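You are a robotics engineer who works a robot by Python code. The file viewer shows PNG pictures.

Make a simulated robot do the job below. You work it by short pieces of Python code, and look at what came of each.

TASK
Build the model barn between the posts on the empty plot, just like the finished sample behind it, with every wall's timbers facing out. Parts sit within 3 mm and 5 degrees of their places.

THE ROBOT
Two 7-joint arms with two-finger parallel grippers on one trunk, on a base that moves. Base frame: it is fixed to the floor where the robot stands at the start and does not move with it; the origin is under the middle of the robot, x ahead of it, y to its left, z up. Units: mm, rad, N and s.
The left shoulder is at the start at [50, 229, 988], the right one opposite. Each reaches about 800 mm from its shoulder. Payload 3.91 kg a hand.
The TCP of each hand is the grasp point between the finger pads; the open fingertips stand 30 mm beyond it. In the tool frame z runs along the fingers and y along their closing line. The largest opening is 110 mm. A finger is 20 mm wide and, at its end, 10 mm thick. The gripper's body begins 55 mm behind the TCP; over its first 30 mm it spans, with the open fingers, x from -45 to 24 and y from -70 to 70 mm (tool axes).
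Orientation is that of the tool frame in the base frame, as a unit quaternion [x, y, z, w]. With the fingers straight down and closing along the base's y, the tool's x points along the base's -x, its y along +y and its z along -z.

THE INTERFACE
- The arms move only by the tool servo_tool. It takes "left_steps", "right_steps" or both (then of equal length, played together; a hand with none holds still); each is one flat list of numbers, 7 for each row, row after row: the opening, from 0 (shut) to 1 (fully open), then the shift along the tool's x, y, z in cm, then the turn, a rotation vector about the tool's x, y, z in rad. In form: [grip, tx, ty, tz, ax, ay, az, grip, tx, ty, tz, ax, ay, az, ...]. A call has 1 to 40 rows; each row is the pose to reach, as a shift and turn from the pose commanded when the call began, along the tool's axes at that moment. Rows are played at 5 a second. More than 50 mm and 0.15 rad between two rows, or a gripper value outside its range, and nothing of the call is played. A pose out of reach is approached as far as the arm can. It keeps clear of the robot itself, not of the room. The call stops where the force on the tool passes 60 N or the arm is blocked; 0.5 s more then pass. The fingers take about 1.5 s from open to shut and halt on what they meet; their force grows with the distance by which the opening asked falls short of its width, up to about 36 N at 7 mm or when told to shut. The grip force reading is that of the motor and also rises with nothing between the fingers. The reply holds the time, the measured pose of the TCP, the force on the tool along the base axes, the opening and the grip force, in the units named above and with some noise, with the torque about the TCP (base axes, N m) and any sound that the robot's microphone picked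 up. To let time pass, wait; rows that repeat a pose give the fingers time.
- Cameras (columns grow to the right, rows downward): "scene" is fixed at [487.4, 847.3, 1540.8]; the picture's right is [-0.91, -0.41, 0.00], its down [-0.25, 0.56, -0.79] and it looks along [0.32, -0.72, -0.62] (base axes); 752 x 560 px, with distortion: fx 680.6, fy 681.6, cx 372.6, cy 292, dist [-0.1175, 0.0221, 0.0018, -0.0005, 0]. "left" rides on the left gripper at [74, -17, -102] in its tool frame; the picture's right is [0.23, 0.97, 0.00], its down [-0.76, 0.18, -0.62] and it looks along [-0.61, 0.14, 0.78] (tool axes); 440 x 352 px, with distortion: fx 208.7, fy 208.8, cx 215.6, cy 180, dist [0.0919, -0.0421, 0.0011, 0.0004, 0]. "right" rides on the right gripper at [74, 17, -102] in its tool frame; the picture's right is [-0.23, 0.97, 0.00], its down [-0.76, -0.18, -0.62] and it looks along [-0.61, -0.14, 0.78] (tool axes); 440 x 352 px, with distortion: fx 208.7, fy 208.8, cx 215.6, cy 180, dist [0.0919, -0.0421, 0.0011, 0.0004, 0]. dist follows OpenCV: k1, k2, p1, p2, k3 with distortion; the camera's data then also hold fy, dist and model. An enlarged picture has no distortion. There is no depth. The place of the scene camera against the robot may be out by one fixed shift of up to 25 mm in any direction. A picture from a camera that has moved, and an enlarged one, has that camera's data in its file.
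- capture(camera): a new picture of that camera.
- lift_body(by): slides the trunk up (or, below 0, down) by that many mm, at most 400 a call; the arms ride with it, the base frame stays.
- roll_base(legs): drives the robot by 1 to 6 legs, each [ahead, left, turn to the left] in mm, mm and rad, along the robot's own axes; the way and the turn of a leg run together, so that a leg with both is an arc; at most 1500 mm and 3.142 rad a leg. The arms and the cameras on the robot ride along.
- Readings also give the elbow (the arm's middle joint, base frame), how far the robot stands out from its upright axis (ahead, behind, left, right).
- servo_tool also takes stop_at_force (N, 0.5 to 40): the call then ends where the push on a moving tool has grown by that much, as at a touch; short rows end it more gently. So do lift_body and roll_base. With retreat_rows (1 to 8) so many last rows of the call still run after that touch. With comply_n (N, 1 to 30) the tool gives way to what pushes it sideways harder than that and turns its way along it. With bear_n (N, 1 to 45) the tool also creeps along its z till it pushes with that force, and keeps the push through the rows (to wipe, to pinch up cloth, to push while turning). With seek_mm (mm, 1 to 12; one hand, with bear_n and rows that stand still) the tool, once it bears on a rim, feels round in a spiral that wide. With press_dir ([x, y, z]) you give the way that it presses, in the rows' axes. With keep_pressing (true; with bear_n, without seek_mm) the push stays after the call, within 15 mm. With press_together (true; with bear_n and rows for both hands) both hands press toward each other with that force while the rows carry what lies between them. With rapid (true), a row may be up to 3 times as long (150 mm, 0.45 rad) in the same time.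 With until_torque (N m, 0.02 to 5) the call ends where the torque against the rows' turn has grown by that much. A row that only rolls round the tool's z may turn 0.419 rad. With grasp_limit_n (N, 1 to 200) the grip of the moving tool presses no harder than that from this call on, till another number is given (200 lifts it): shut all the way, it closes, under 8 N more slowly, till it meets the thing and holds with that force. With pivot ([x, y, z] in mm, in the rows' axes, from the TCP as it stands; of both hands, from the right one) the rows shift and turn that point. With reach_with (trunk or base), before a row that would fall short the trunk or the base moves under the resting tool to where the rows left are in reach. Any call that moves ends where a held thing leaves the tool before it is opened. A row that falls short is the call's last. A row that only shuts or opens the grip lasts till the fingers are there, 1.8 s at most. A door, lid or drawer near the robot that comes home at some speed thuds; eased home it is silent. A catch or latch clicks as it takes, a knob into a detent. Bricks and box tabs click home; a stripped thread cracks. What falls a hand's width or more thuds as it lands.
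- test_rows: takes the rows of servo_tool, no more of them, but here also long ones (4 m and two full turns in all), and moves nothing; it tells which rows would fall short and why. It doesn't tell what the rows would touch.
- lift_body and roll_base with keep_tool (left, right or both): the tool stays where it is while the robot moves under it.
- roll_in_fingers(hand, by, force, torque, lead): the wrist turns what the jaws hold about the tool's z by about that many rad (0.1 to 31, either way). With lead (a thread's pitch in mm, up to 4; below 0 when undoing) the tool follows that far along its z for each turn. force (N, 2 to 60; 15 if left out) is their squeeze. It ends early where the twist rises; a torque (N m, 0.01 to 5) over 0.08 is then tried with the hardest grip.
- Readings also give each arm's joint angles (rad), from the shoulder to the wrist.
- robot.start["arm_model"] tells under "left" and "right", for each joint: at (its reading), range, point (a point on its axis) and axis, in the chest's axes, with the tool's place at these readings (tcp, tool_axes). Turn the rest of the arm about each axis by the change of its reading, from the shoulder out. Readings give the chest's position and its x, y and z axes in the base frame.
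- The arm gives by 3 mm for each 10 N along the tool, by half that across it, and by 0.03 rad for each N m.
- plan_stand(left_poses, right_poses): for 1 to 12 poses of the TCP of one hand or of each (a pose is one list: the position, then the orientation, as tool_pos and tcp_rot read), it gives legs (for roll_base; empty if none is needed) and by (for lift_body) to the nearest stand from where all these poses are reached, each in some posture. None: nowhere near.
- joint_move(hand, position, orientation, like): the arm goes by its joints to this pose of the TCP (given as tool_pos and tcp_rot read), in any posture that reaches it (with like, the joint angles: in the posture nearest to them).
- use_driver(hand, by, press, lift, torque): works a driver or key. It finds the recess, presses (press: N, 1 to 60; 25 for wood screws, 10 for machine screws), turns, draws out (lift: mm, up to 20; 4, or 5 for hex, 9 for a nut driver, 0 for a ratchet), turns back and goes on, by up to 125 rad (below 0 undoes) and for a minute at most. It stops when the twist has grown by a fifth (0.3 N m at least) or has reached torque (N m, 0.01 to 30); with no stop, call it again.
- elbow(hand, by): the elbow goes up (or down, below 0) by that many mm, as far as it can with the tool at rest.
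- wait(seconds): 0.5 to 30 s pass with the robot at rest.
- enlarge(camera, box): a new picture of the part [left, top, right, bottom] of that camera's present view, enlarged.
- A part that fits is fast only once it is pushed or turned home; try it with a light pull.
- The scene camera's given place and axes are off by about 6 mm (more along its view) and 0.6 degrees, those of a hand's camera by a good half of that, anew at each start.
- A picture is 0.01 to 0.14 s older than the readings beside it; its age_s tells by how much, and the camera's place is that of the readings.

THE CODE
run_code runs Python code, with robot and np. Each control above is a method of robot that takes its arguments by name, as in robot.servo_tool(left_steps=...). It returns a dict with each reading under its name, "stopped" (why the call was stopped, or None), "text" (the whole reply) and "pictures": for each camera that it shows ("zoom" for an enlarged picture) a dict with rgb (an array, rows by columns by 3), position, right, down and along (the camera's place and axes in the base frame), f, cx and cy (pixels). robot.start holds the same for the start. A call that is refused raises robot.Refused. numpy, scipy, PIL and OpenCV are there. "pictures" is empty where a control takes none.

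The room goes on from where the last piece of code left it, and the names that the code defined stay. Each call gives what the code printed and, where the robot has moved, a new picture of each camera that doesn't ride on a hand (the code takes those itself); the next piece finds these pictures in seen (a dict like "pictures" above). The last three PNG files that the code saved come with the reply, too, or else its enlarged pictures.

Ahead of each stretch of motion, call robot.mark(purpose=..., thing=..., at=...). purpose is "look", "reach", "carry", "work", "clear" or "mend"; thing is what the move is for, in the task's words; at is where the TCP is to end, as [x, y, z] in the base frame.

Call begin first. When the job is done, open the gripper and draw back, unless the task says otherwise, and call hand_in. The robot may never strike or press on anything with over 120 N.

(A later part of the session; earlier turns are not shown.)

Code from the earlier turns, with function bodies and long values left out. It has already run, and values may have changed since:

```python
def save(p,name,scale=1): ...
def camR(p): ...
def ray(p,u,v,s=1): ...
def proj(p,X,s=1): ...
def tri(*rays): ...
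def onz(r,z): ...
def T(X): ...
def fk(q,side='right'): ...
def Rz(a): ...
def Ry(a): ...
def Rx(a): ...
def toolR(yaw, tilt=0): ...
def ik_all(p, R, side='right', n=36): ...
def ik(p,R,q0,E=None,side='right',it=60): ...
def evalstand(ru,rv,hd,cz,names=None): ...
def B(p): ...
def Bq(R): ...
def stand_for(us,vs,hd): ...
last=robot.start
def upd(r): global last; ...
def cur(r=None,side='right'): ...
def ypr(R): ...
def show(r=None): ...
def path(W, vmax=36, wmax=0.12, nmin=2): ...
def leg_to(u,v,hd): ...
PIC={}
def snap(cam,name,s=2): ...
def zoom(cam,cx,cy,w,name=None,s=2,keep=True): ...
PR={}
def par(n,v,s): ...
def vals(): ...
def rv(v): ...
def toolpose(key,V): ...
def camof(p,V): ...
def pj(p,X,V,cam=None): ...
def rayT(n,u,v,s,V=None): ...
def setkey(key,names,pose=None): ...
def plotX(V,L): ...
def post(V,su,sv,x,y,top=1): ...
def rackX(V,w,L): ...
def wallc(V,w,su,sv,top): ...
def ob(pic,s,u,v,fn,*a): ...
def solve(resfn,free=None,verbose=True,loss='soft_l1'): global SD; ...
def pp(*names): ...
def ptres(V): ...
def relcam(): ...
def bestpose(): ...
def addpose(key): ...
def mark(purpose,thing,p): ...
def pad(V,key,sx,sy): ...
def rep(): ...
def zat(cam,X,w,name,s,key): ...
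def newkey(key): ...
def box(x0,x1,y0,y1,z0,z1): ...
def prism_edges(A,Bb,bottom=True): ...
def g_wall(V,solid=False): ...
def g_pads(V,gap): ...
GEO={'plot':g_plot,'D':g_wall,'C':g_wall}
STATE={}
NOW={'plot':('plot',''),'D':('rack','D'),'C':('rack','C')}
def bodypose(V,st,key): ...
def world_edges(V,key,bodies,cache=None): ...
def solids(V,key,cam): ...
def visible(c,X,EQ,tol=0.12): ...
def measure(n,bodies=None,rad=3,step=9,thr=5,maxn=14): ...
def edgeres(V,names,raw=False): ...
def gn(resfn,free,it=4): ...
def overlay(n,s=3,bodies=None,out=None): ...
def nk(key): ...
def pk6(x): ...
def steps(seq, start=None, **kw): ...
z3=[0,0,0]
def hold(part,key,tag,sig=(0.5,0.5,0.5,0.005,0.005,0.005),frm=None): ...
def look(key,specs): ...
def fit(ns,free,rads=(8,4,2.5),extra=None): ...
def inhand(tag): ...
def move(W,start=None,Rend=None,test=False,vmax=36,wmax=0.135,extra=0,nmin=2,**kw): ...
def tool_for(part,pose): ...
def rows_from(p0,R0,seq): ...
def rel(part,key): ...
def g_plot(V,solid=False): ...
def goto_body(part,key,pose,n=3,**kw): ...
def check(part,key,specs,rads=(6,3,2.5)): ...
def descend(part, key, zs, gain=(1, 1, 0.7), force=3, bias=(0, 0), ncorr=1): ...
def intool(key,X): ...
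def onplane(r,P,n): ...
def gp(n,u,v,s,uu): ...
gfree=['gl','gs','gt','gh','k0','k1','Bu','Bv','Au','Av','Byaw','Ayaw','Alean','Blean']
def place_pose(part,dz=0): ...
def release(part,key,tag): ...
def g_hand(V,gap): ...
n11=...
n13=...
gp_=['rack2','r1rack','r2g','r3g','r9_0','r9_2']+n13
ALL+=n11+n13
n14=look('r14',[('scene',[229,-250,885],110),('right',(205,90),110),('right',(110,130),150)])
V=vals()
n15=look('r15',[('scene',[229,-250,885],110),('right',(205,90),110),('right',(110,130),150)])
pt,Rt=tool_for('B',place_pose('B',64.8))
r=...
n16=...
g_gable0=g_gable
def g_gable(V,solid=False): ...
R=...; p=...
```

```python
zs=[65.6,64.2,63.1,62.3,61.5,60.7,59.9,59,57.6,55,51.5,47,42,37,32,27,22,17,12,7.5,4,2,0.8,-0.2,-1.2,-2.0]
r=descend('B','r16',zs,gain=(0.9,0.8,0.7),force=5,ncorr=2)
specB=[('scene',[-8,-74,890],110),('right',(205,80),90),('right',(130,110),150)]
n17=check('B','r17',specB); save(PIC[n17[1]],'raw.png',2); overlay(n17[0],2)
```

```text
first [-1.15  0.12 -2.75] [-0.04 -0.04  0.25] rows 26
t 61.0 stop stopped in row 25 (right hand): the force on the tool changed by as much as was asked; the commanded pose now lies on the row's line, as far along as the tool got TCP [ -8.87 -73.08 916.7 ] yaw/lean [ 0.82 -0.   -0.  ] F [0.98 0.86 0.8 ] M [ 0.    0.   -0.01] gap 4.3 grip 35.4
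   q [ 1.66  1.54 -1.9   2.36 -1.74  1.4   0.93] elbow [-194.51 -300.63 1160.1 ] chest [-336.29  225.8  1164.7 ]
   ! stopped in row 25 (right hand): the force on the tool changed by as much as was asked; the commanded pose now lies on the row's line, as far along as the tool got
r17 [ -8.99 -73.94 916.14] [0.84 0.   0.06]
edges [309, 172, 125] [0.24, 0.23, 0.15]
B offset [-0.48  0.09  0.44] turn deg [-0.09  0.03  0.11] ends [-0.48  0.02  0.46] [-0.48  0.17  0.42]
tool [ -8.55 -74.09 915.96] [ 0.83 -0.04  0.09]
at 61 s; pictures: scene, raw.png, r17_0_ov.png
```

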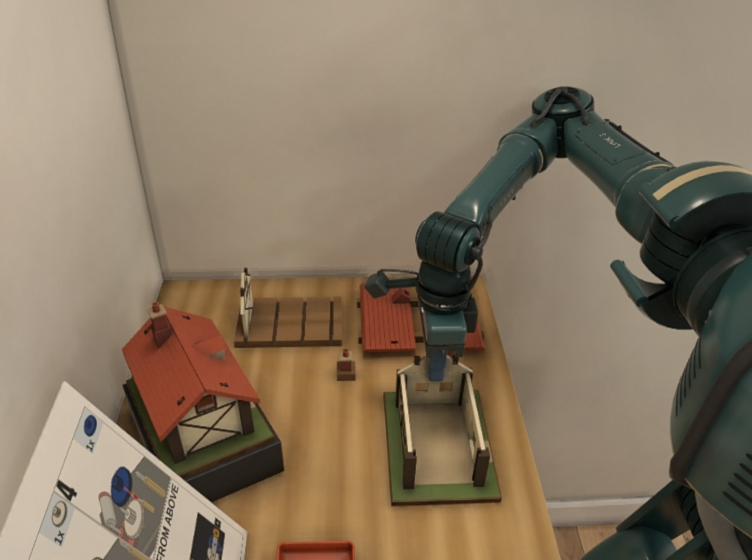

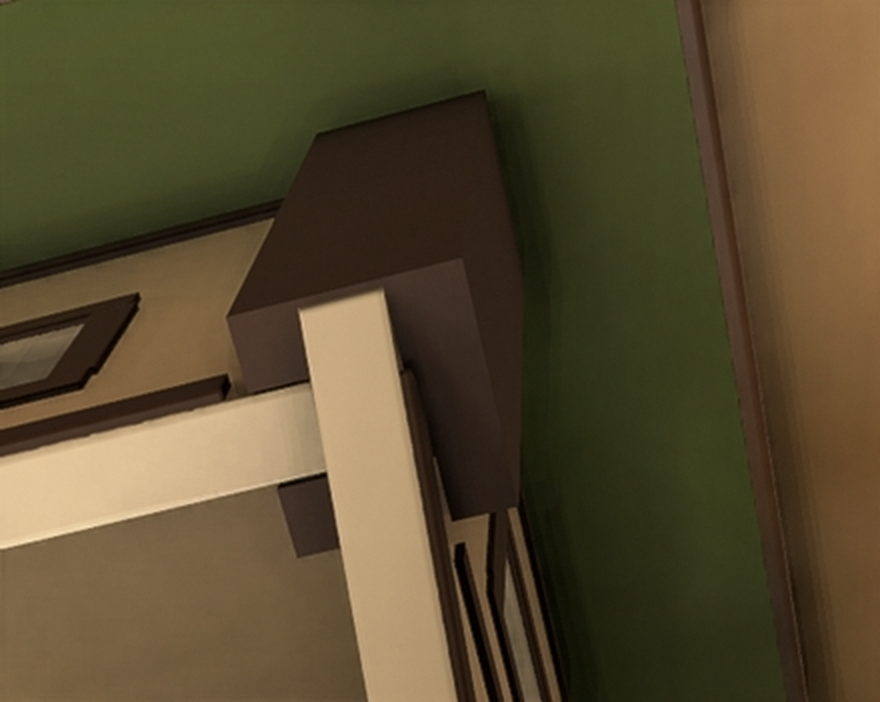

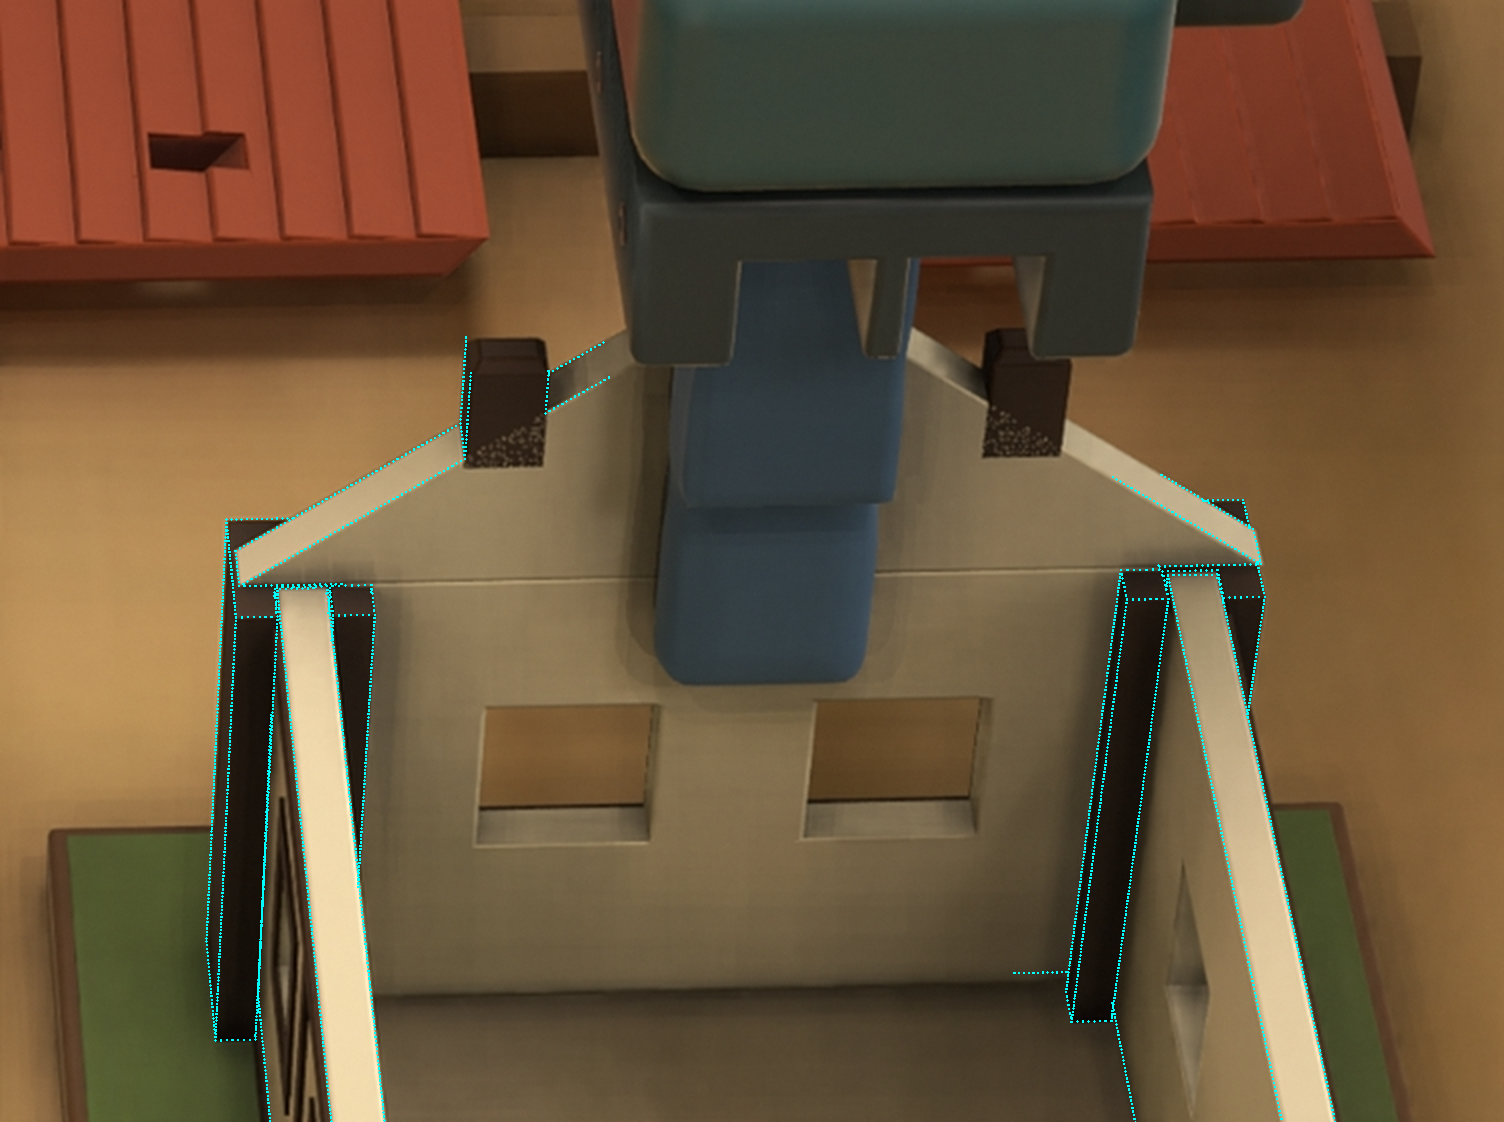

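```python
p,R=toolpose('r17',vals()); V=vals()
mark('clear','right gable with two windows',[p[0],p[1],968])
r=steps([(20,z3,z3)]); release('B','r17','fB')
mark('reach','left gable with the loft door',[V['Au'],V['Av'],909.8])
r=move([[p[0],p[1],955,0.7,0,20],[25,-95,982,10,0,20],[235,-236,982,81,0,22],[V['Au'],V['Av'],955,90.66,0,22],[V['Au'],V['Av'],V['rz']+85,90.66,0,16]],start=(p,R),vmax=36,extra=1)
if r:
    newkey('r18'); STATE['r18']=dict(NOW)
    n18=look('r18',[('scene',[274,-250,885],110),('right',(205,90),110)])
    fit(n18,nk('r18')); V=vals(); p,R=toolpose('r18',V); print(p,ypr(R),'wall-tool',rackX(V,'A',[0,0,85])[0]-p); overlay(n18[0],1);overlay(n18[1],2)
```

```text
t 61.6 stop None TCP [ -9.36 -73.84 915.6 ] yaw/lean [ 0.82 -0.   -0.  ] F [-0.18  0.53 -0.3 ] M [-0.01  0.02  0.  ] gap 20.5 grip 0.1
   q [ 1.66  1.54 -1.9   2.36 -1.74  1.4   0.93] elbow [-194.51 -300.63 1160.1 ] chest [-336.29  225.8  1164.8 ]
19 rows: every row is in reach
t 66.0 stop None TCP [ 273.49 -261.08  909.5 ] yaw/lean [91.07  0.16 -0.03] F [ 0.76 -0.26 -0.7 ] M [ 0.02  0.04 -0.02] gap 15.7 grip 0.0
   q [ 1.47  0.81 -1.68  0.51 -1.45  1.43 -1.79] elbow [ -11.16 -181.78 1144.2 ] chest [-336.51  225.58 1167.3 ]
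r18 [ 272.54 -260.9   909.49] [91.    0.19 -0.06]
edges [98, 59] [1.07, 0.19]
[ 272.72 -260.87  909.61] [90.98  0.09 -0.02] wall-tool [ 1.62 -0.3   0.22]
at 66 s; pictures: scene, r18_0_ov.png, r18_1_ov.png
```

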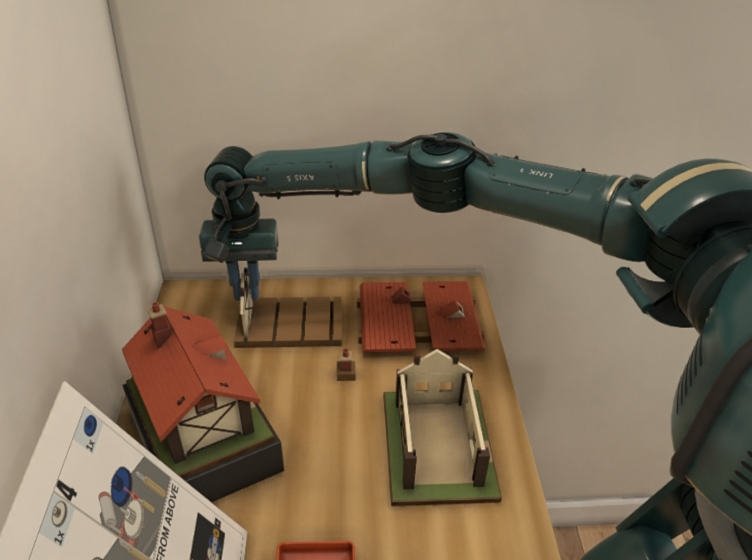

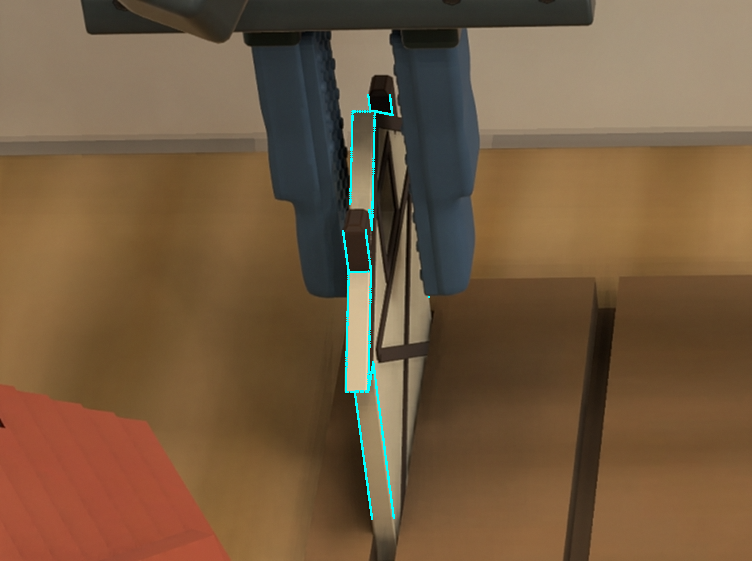

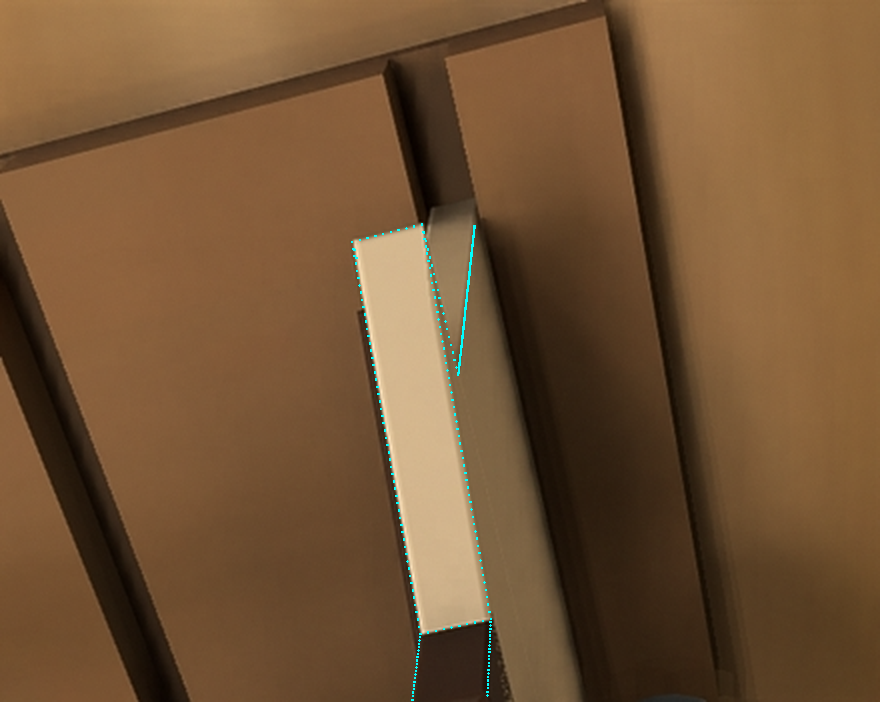

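```python
steps([(10,[1.4,0,0],[0,0,-0.25]),(0,[1.4,0,0],[0,0,-0.25]),(0,[1.4,0,0],[0,0,-0.25])])
newkey('r19'); STATE['r19']=dict(NOW)
n19=look('r19',[('scene',[274,-250,885],110),('right',(205,90),110)])
fit(n19[1:],nk('r19')); hold('A','r19','hA',sig=(.5,.4,.4,.004,.004,.004))
fit(n19,nk('r19')+pk6('hA'),rads=(3,2.5)); print(inhand('hA')[0]); print(inhand('hA')[1]*1000)
assert 3.5<last['right_finger_gap']<6
pt,Rt=tool_for('A',place_pose('A',64.5)); print(pt,ypr(Rt)); p,R=toolpose('r19',vals())
mark('carry','left gable with the loft door',tool_for('A',place_pose('A',0))[0])
r=move([[p[0],p[1],940,90.7,0,0],[225,-225,990,80,0,0],[115,-70,1018,40,0,0],[pt[0]+8,pt[1]-5,998,3,0,0],[*pt,0.6,0,0]],start=(p,R),Rend=Rt,vmax=34,extra=1)
if r:
    specA=[('scene',[-9,66,905],116),('right',(205,80),90),('right',(300,100),150)]
    n20=check('A','r20',specA,rads=(10,5,2.5))
    for k in nk('r20'): PR[k][2]*=1.5
    fit(n20,nk('r20')+pk6('hA')+pk6('fB'),rads=(3,2.5,2)); rel('A','r20'); rel('B','r20'); print(inhand('hA')[0])
    overlay(n20[0],2); overlay(n20[1],2); overlay(n20[2],2)
```

```text
t 66.9 stop None TCP [ 274.73 -260.35  910.2 ] yaw/lean [90.4   0.25  0.03] F [-0.27  0.58 -0.1 ] M [ 0.   -0.04 -0.03] gap 4.5 grip 36.1
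   q [ 1.47  0.79 -1.68  0.47 -1.44  1.43 -1.8 ] elbow [ -11.   -179.63 1137.7 ] chest [-336.56  225.71 1167.3 ]
r19 [ 274.68 -260.48  909.77] [90.43  0.25 -0.03]
edges [60] [0.15]
edges [83, 60] [0.13, 0.18]
[ 0.07  0.02 85.13]
[[   -0.88  1000.      -1.7 ]
 [ 1000.       0.88    -0.92]
 [   -0.92    -1.7  -1000.  ]]
[ -9.29  65.98 979.93] [ 0.65  0.1  -0.05]
19 rows: every row is in reach
t 70.8 stop None TCP [ -9.71  66.41 976.5 ] yaw/lean [ 1.07  0.11 -0.02] F [ 0.27 -0.36 -1.6 ] M [ 0.02 -0.01 -0.01] gap 4.5 grip 35.9
   q [ 1.78  1.02 -1.78  2.4  -1.52  1.47  1.46] elbow [ -54.83 -228.9  1194.8 ] chest [-336.87  225.75 1163.1 ]
r20 [-10.62  65.84 976.35] [ 0.97  0.06 -0.09]
edges [274, 124, 120] [0.27, 0.44, 0.72]
A offset [-0.35  0.29 60.11] turn deg [-0.39 -0.23  0.62] ends [-0.36  0.73 60.27] [-0.35 -0.16 59.94]
tool [-10.    66.84 975.53] [ 1.27 -0.14  0.34]
edges [268, 125, 108] [0.25, 0.34, 0.62]
A offset [-0.53  0.08 59.38] turn deg [-0.1  -0.26  0.52] ends [-0.53  0.46 59.56] [-0.53 -0.3  59.19]
B offset [-0.25  0.53  0.  ] turn deg [-0.29  0.07 -0.02] ends [-0.25  0.55  0.05] [-0.25  0.52 -0.04]
[-0.18 -0.02 86.24]
at 71 s; pictures: scene, r20_0_ov.png, r20_1_ov.png, r20_2_ov.png
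```

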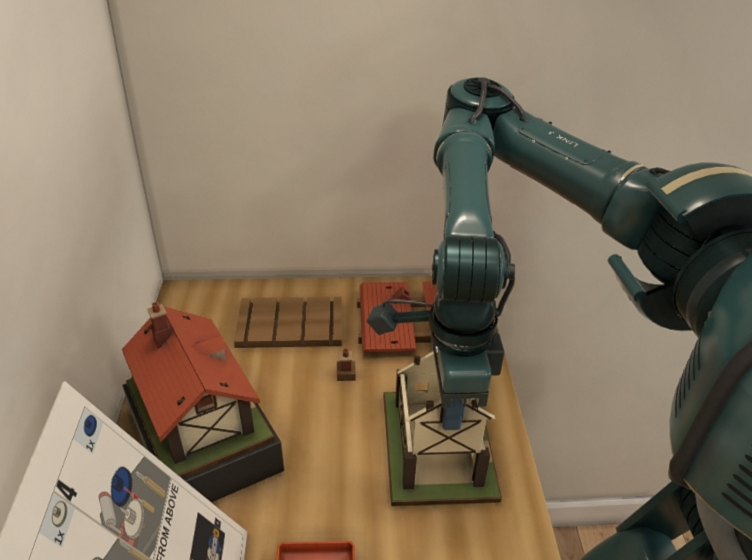

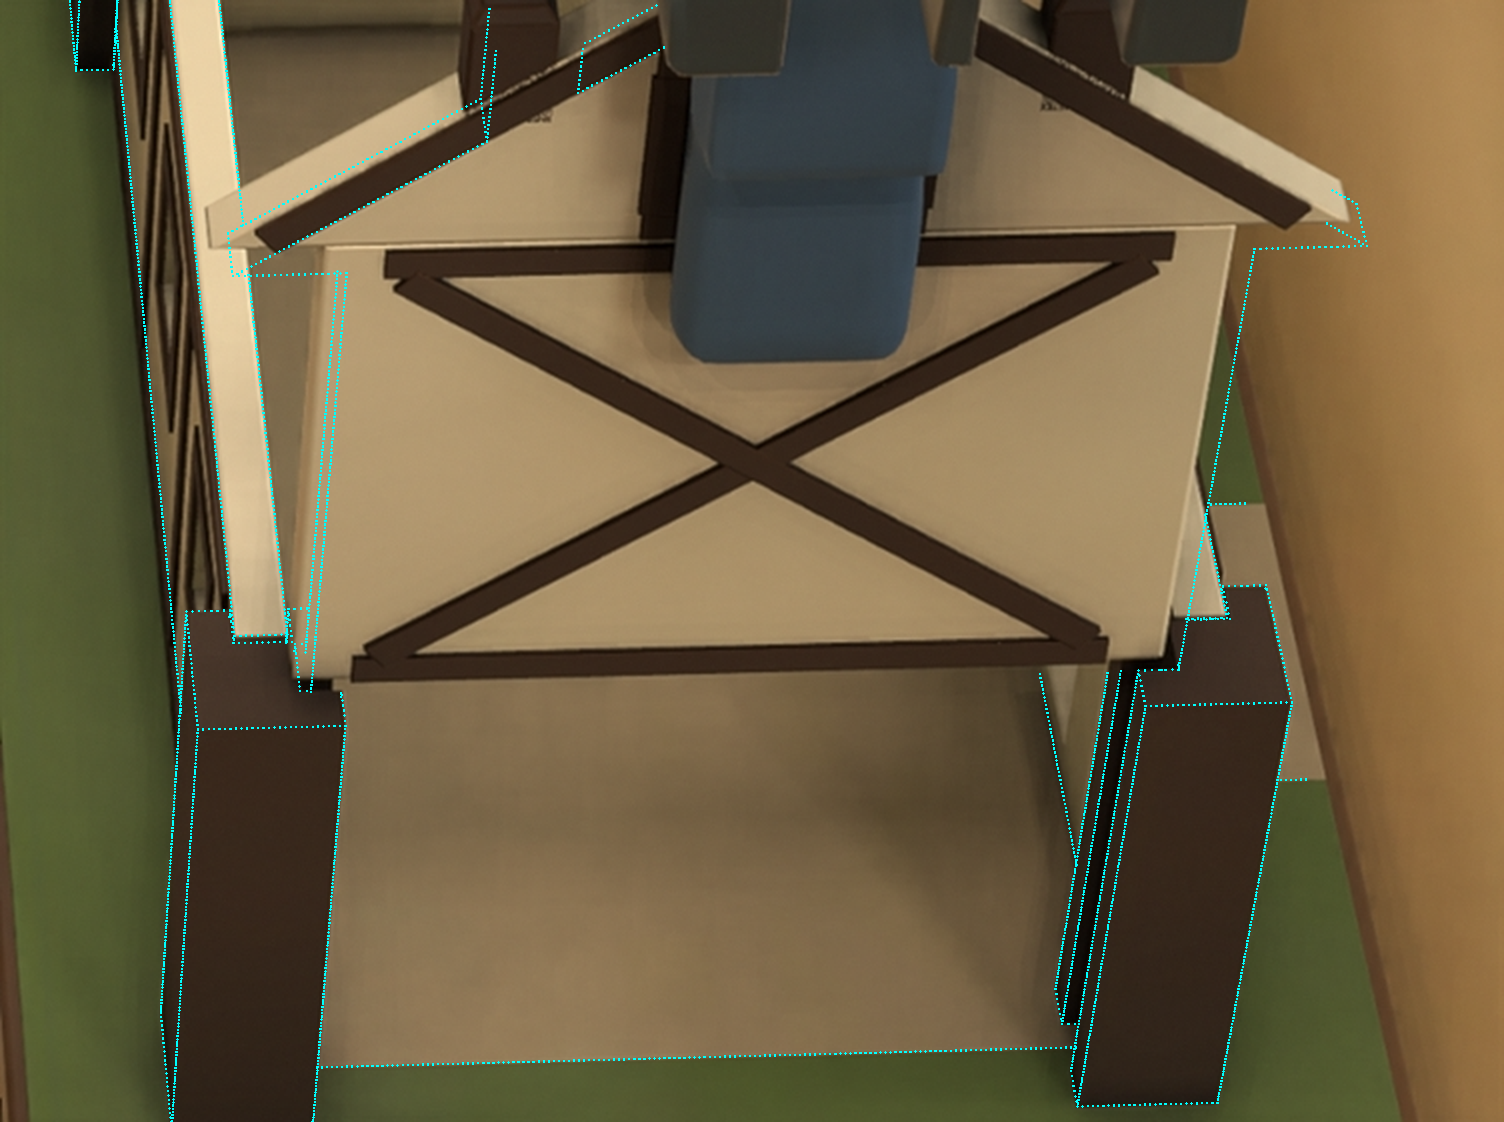

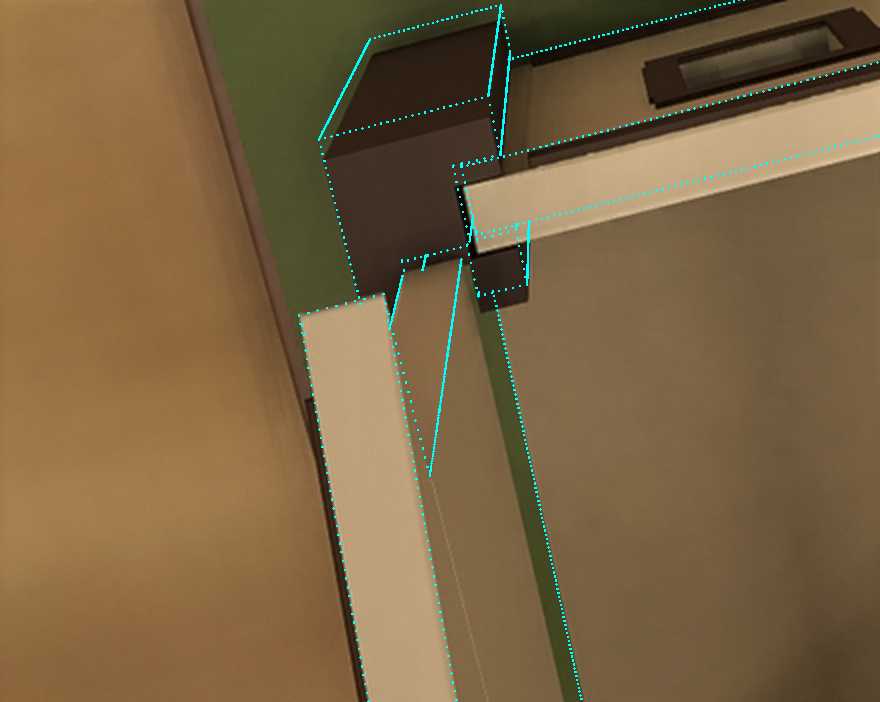

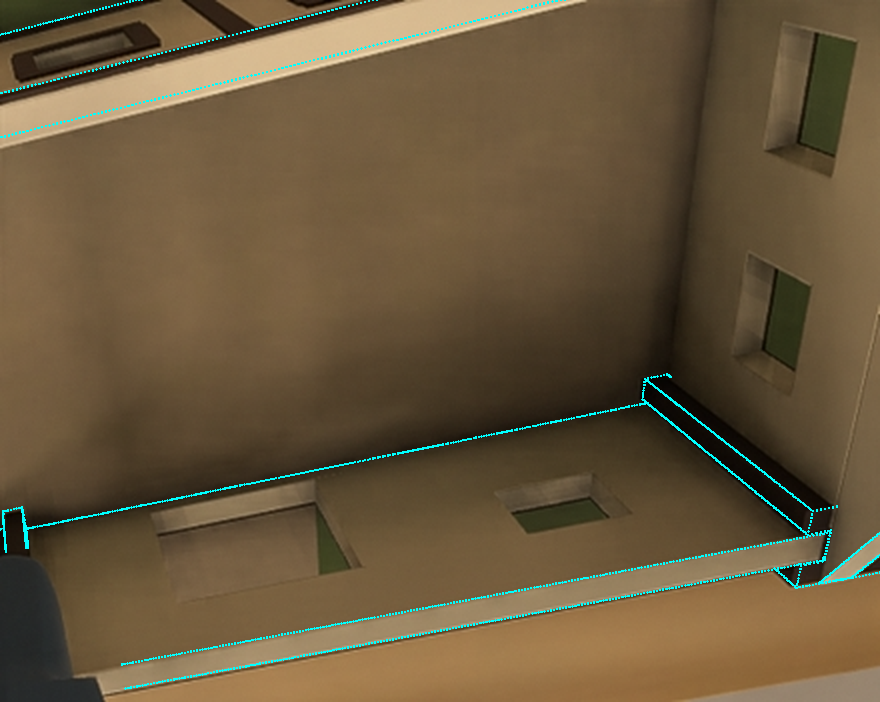

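```python
print([PIC[n].get('age_s') for n in n20])
r=upd(robot.wait(seconds=0.5)); show()
for k in pk6('hA'): PR[k][0]=0
fit(n19,nk('r19')+pk6('hA'),rads=(3,2.5)); print(inhand('hA')[0])
n21=check('A','r21',specA,rads=(10,5,2.5)); print([PIC[n].get('age_s') for n in n21])
overlay(n21[0],2); overlay(n21[1],2)
```

```text
[0.112, 0.118, 0.118]
t 71.3 stop None TCP [ -9.44  66.28 976.9 ] yaw/lean [ 1.18  0.11 -0.02] F [-0.62 -0.81  0.  ] M [ 0.   -0.01  0.01] gap 4.5 grip 36.1
   q [ 1.78  1.02 -1.78  2.4  -1.51  1.47  1.46] elbow [ -58.81 -229.3  1197.3 ] chest [-336.83  225.84 1163.1 ]
edges [83, 60] [0.16, 0.18]
[ 0.07  0.04 85.13]
r21 [-10.33  65.7  976.75] [ 1.05  0.05 -0.1 ]
edges [361, 179, 114] [0.32, 0.11, 0.24]
A offset [ 0.68 -0.   61.66] turn deg [ 0.08 -0.09  0.26] ends [ 0.68  0.19 61.72] [ 0.68 -0.19 61.59]
tool [ -8.74  65.87 977.09] [ 0.9   0.01 -0.14]
[0.121, 0.127, 0.127]
at 71 s; pictures: scene, r21_0_ov.png, r21_1_ov.png
```

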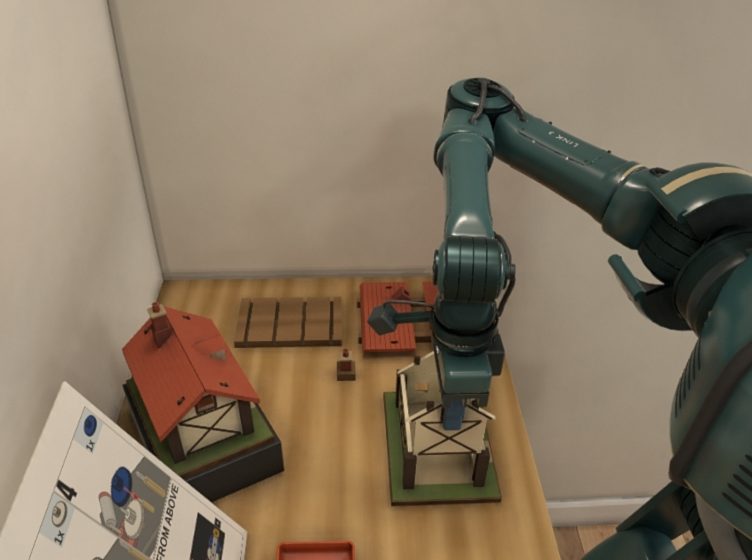

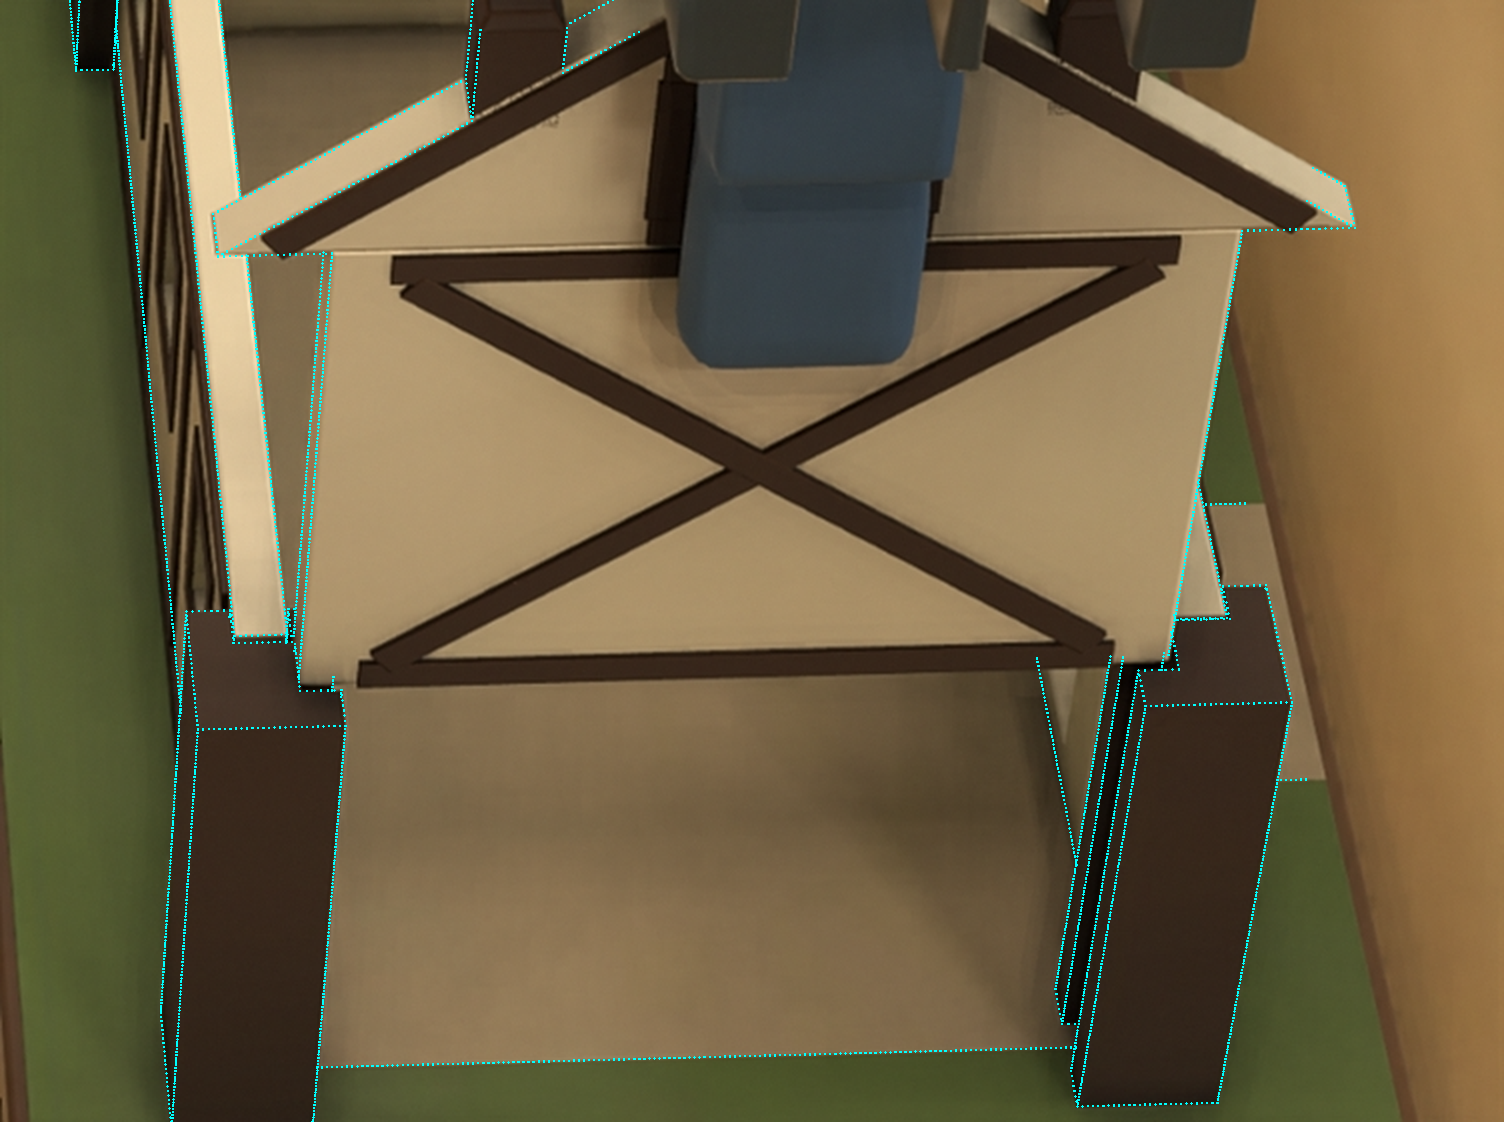

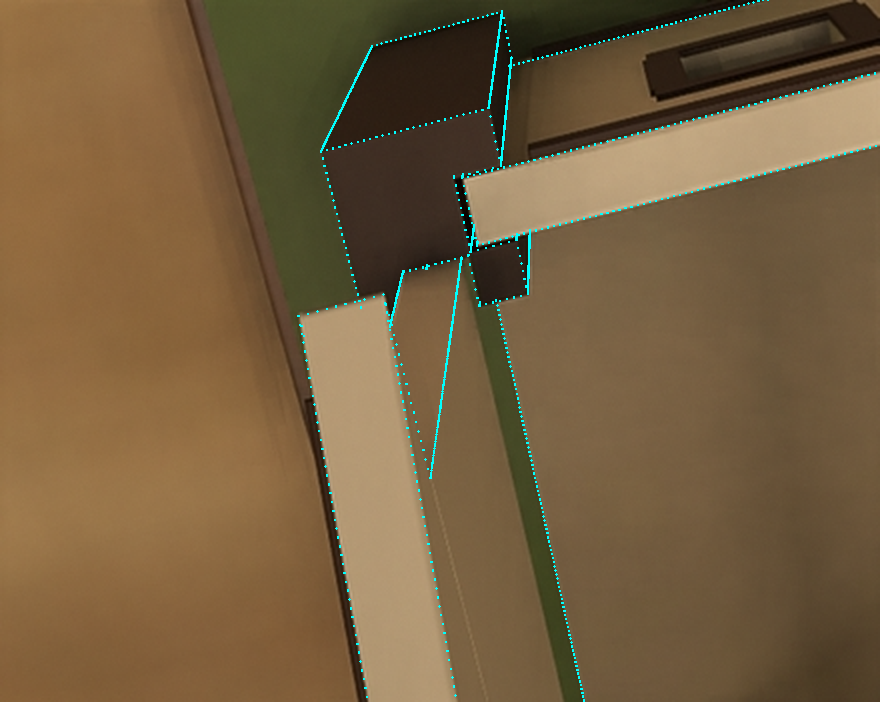

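```python
zs=[61.3,60.6,59.8,58.9,57.5,55,51.5,47,42,37,32,27,22,17,12,7.5,4,2,0.8,-0.2,-1.2,-2.0,-2.6]
r=descend('A','r21',zs,gain=(0.8,0.8,0.6),force=5,ncorr=1)
specA=[('scene',[-9,66,880],116),('right',(205,80),90),('right',(300,100),150)]
n22=check('A','r22',specA); save(PIC[n22[1]],'raw.png',2); overlay(n22[0],2)
```

```text
first [-0.46  0.07 -0.36] [-0.05  0.06 -0.16] rows 23
t 76.7 stop stopped in row 23 (right hand): the force on the tool changed by as much as was asked; the commanded pose now lies on the row's line, as far along as the tool got TCP [ -9.39  65.47 915.3 ] yaw/lean [ 0.49 -0.11  0.03] F [ 0.09 -0.04  0.  ] M [0. 0. 0.] gap 4.5 grip 36.1
   q [ 1.65  1.   -1.89  2.37 -1.73  1.36  1.49] elbow [ -51.65 -225.33 1171.4 ] chest [-335.83  224.91 1163.8 ]
   ! stopped in row 23 (right hand): the force on the tool changed by as much as was asked; the commanded pose now lies on the row's line, as far along as the tool got
r22 [ -9.81  64.99 915.32] [ 0.46 -0.05 -0.  ]
edges [222, 129, 63] [0.14, 0.21, 0.14]
A offset [ 0.35 -0.91 -0.66] turn deg [-0.07 -0.2  -0.27] ends [ 0.35 -1.11 -0.52] [ 0.35 -0.72 -0.81]
tool [ -9.22  65.18 914.77] [ 0.36 -0.1   0.01]
at 77 s; pictures: scene, raw.png, r22_0_ov.png
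```

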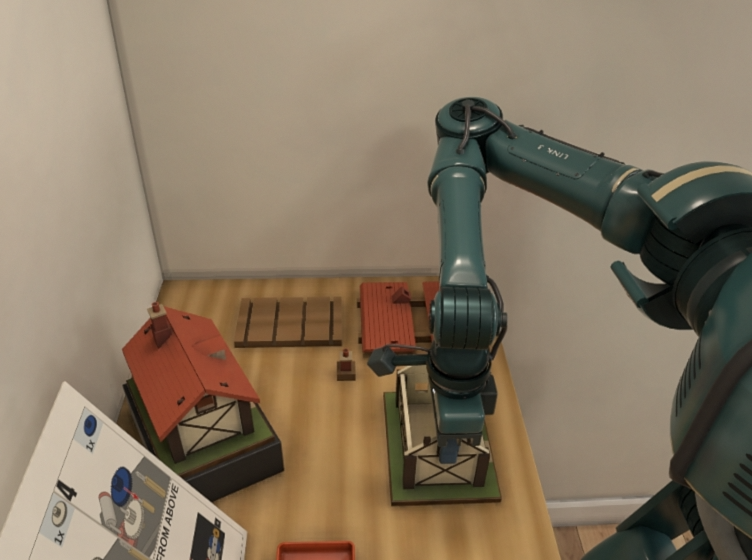

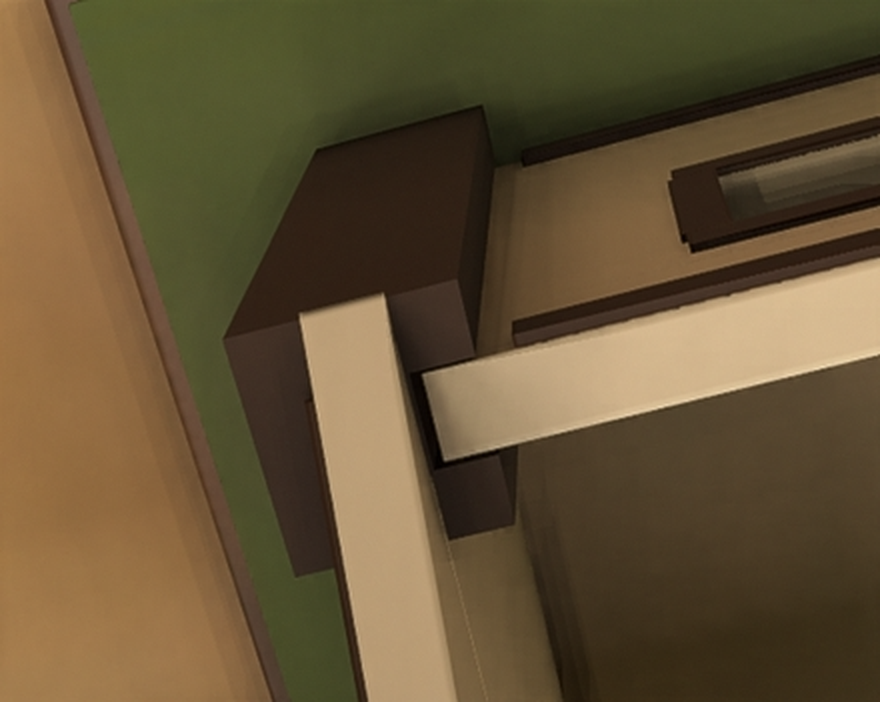

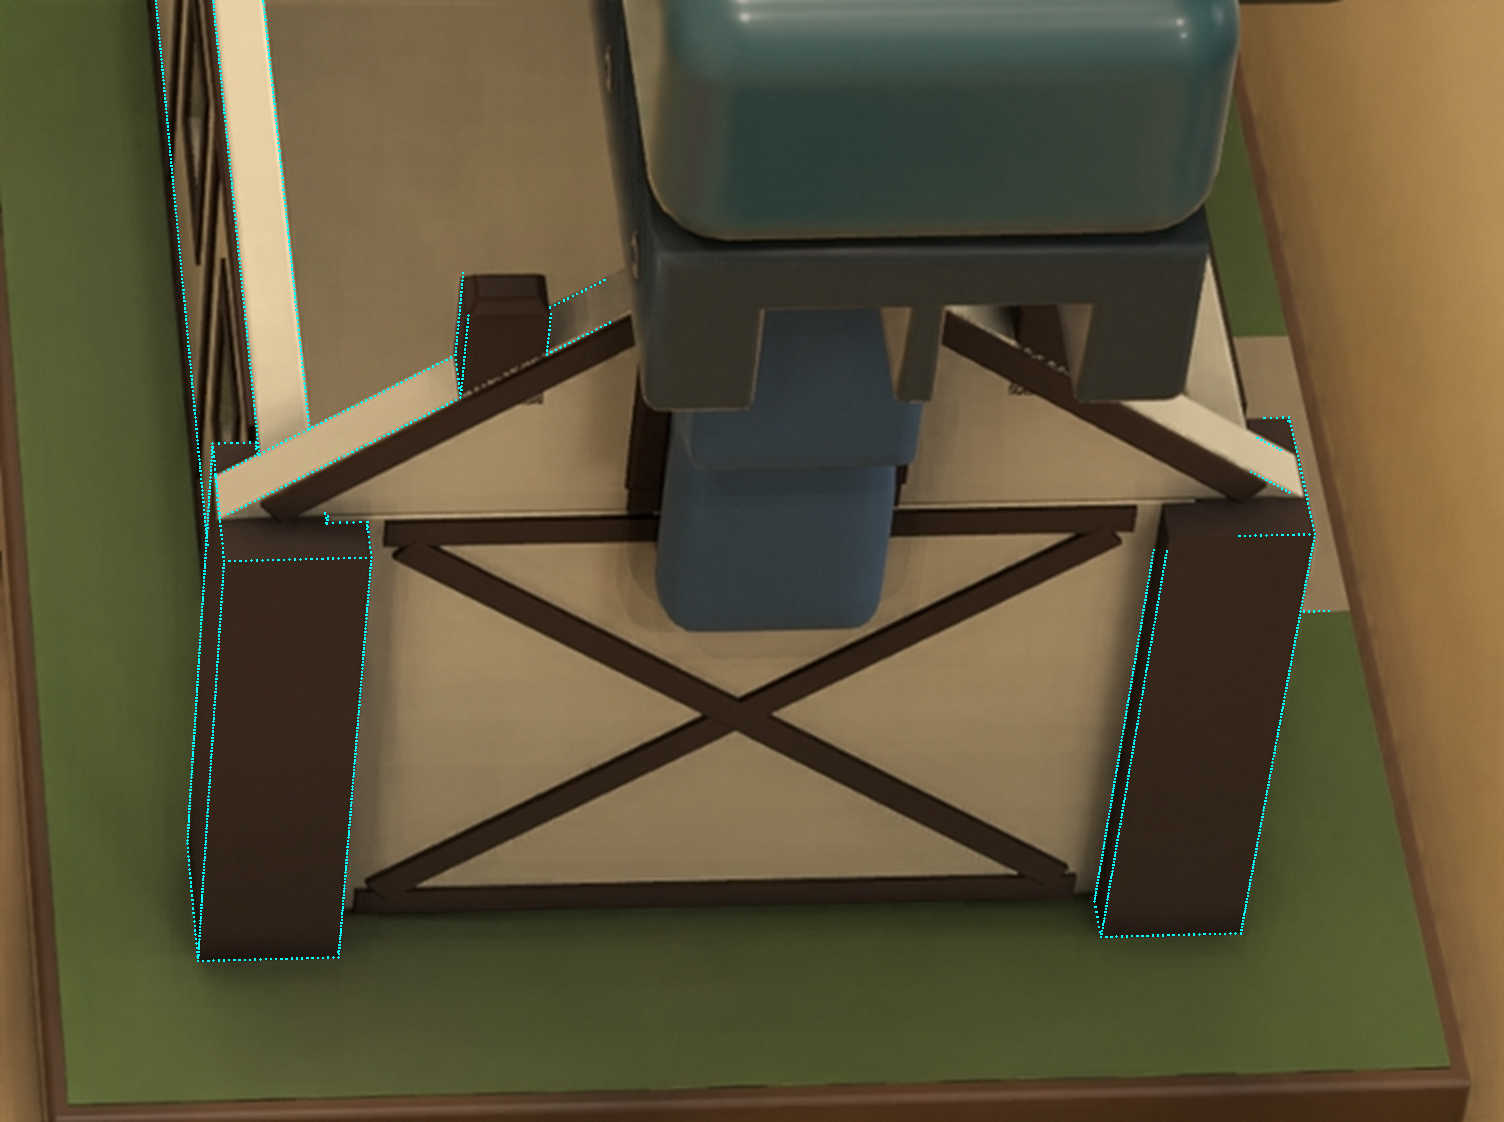

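```python
save(PIC['r2roof'],'r2roof.png',3)
zoom('scene',455,312,60,'sDormer',2)['key']='r22'; zoom('scene',400,294,50,'sSock',2)['key']='r22'
```

```text
at 77 s; pictures: r2roof.png, sDormer.png, sSock.png
```

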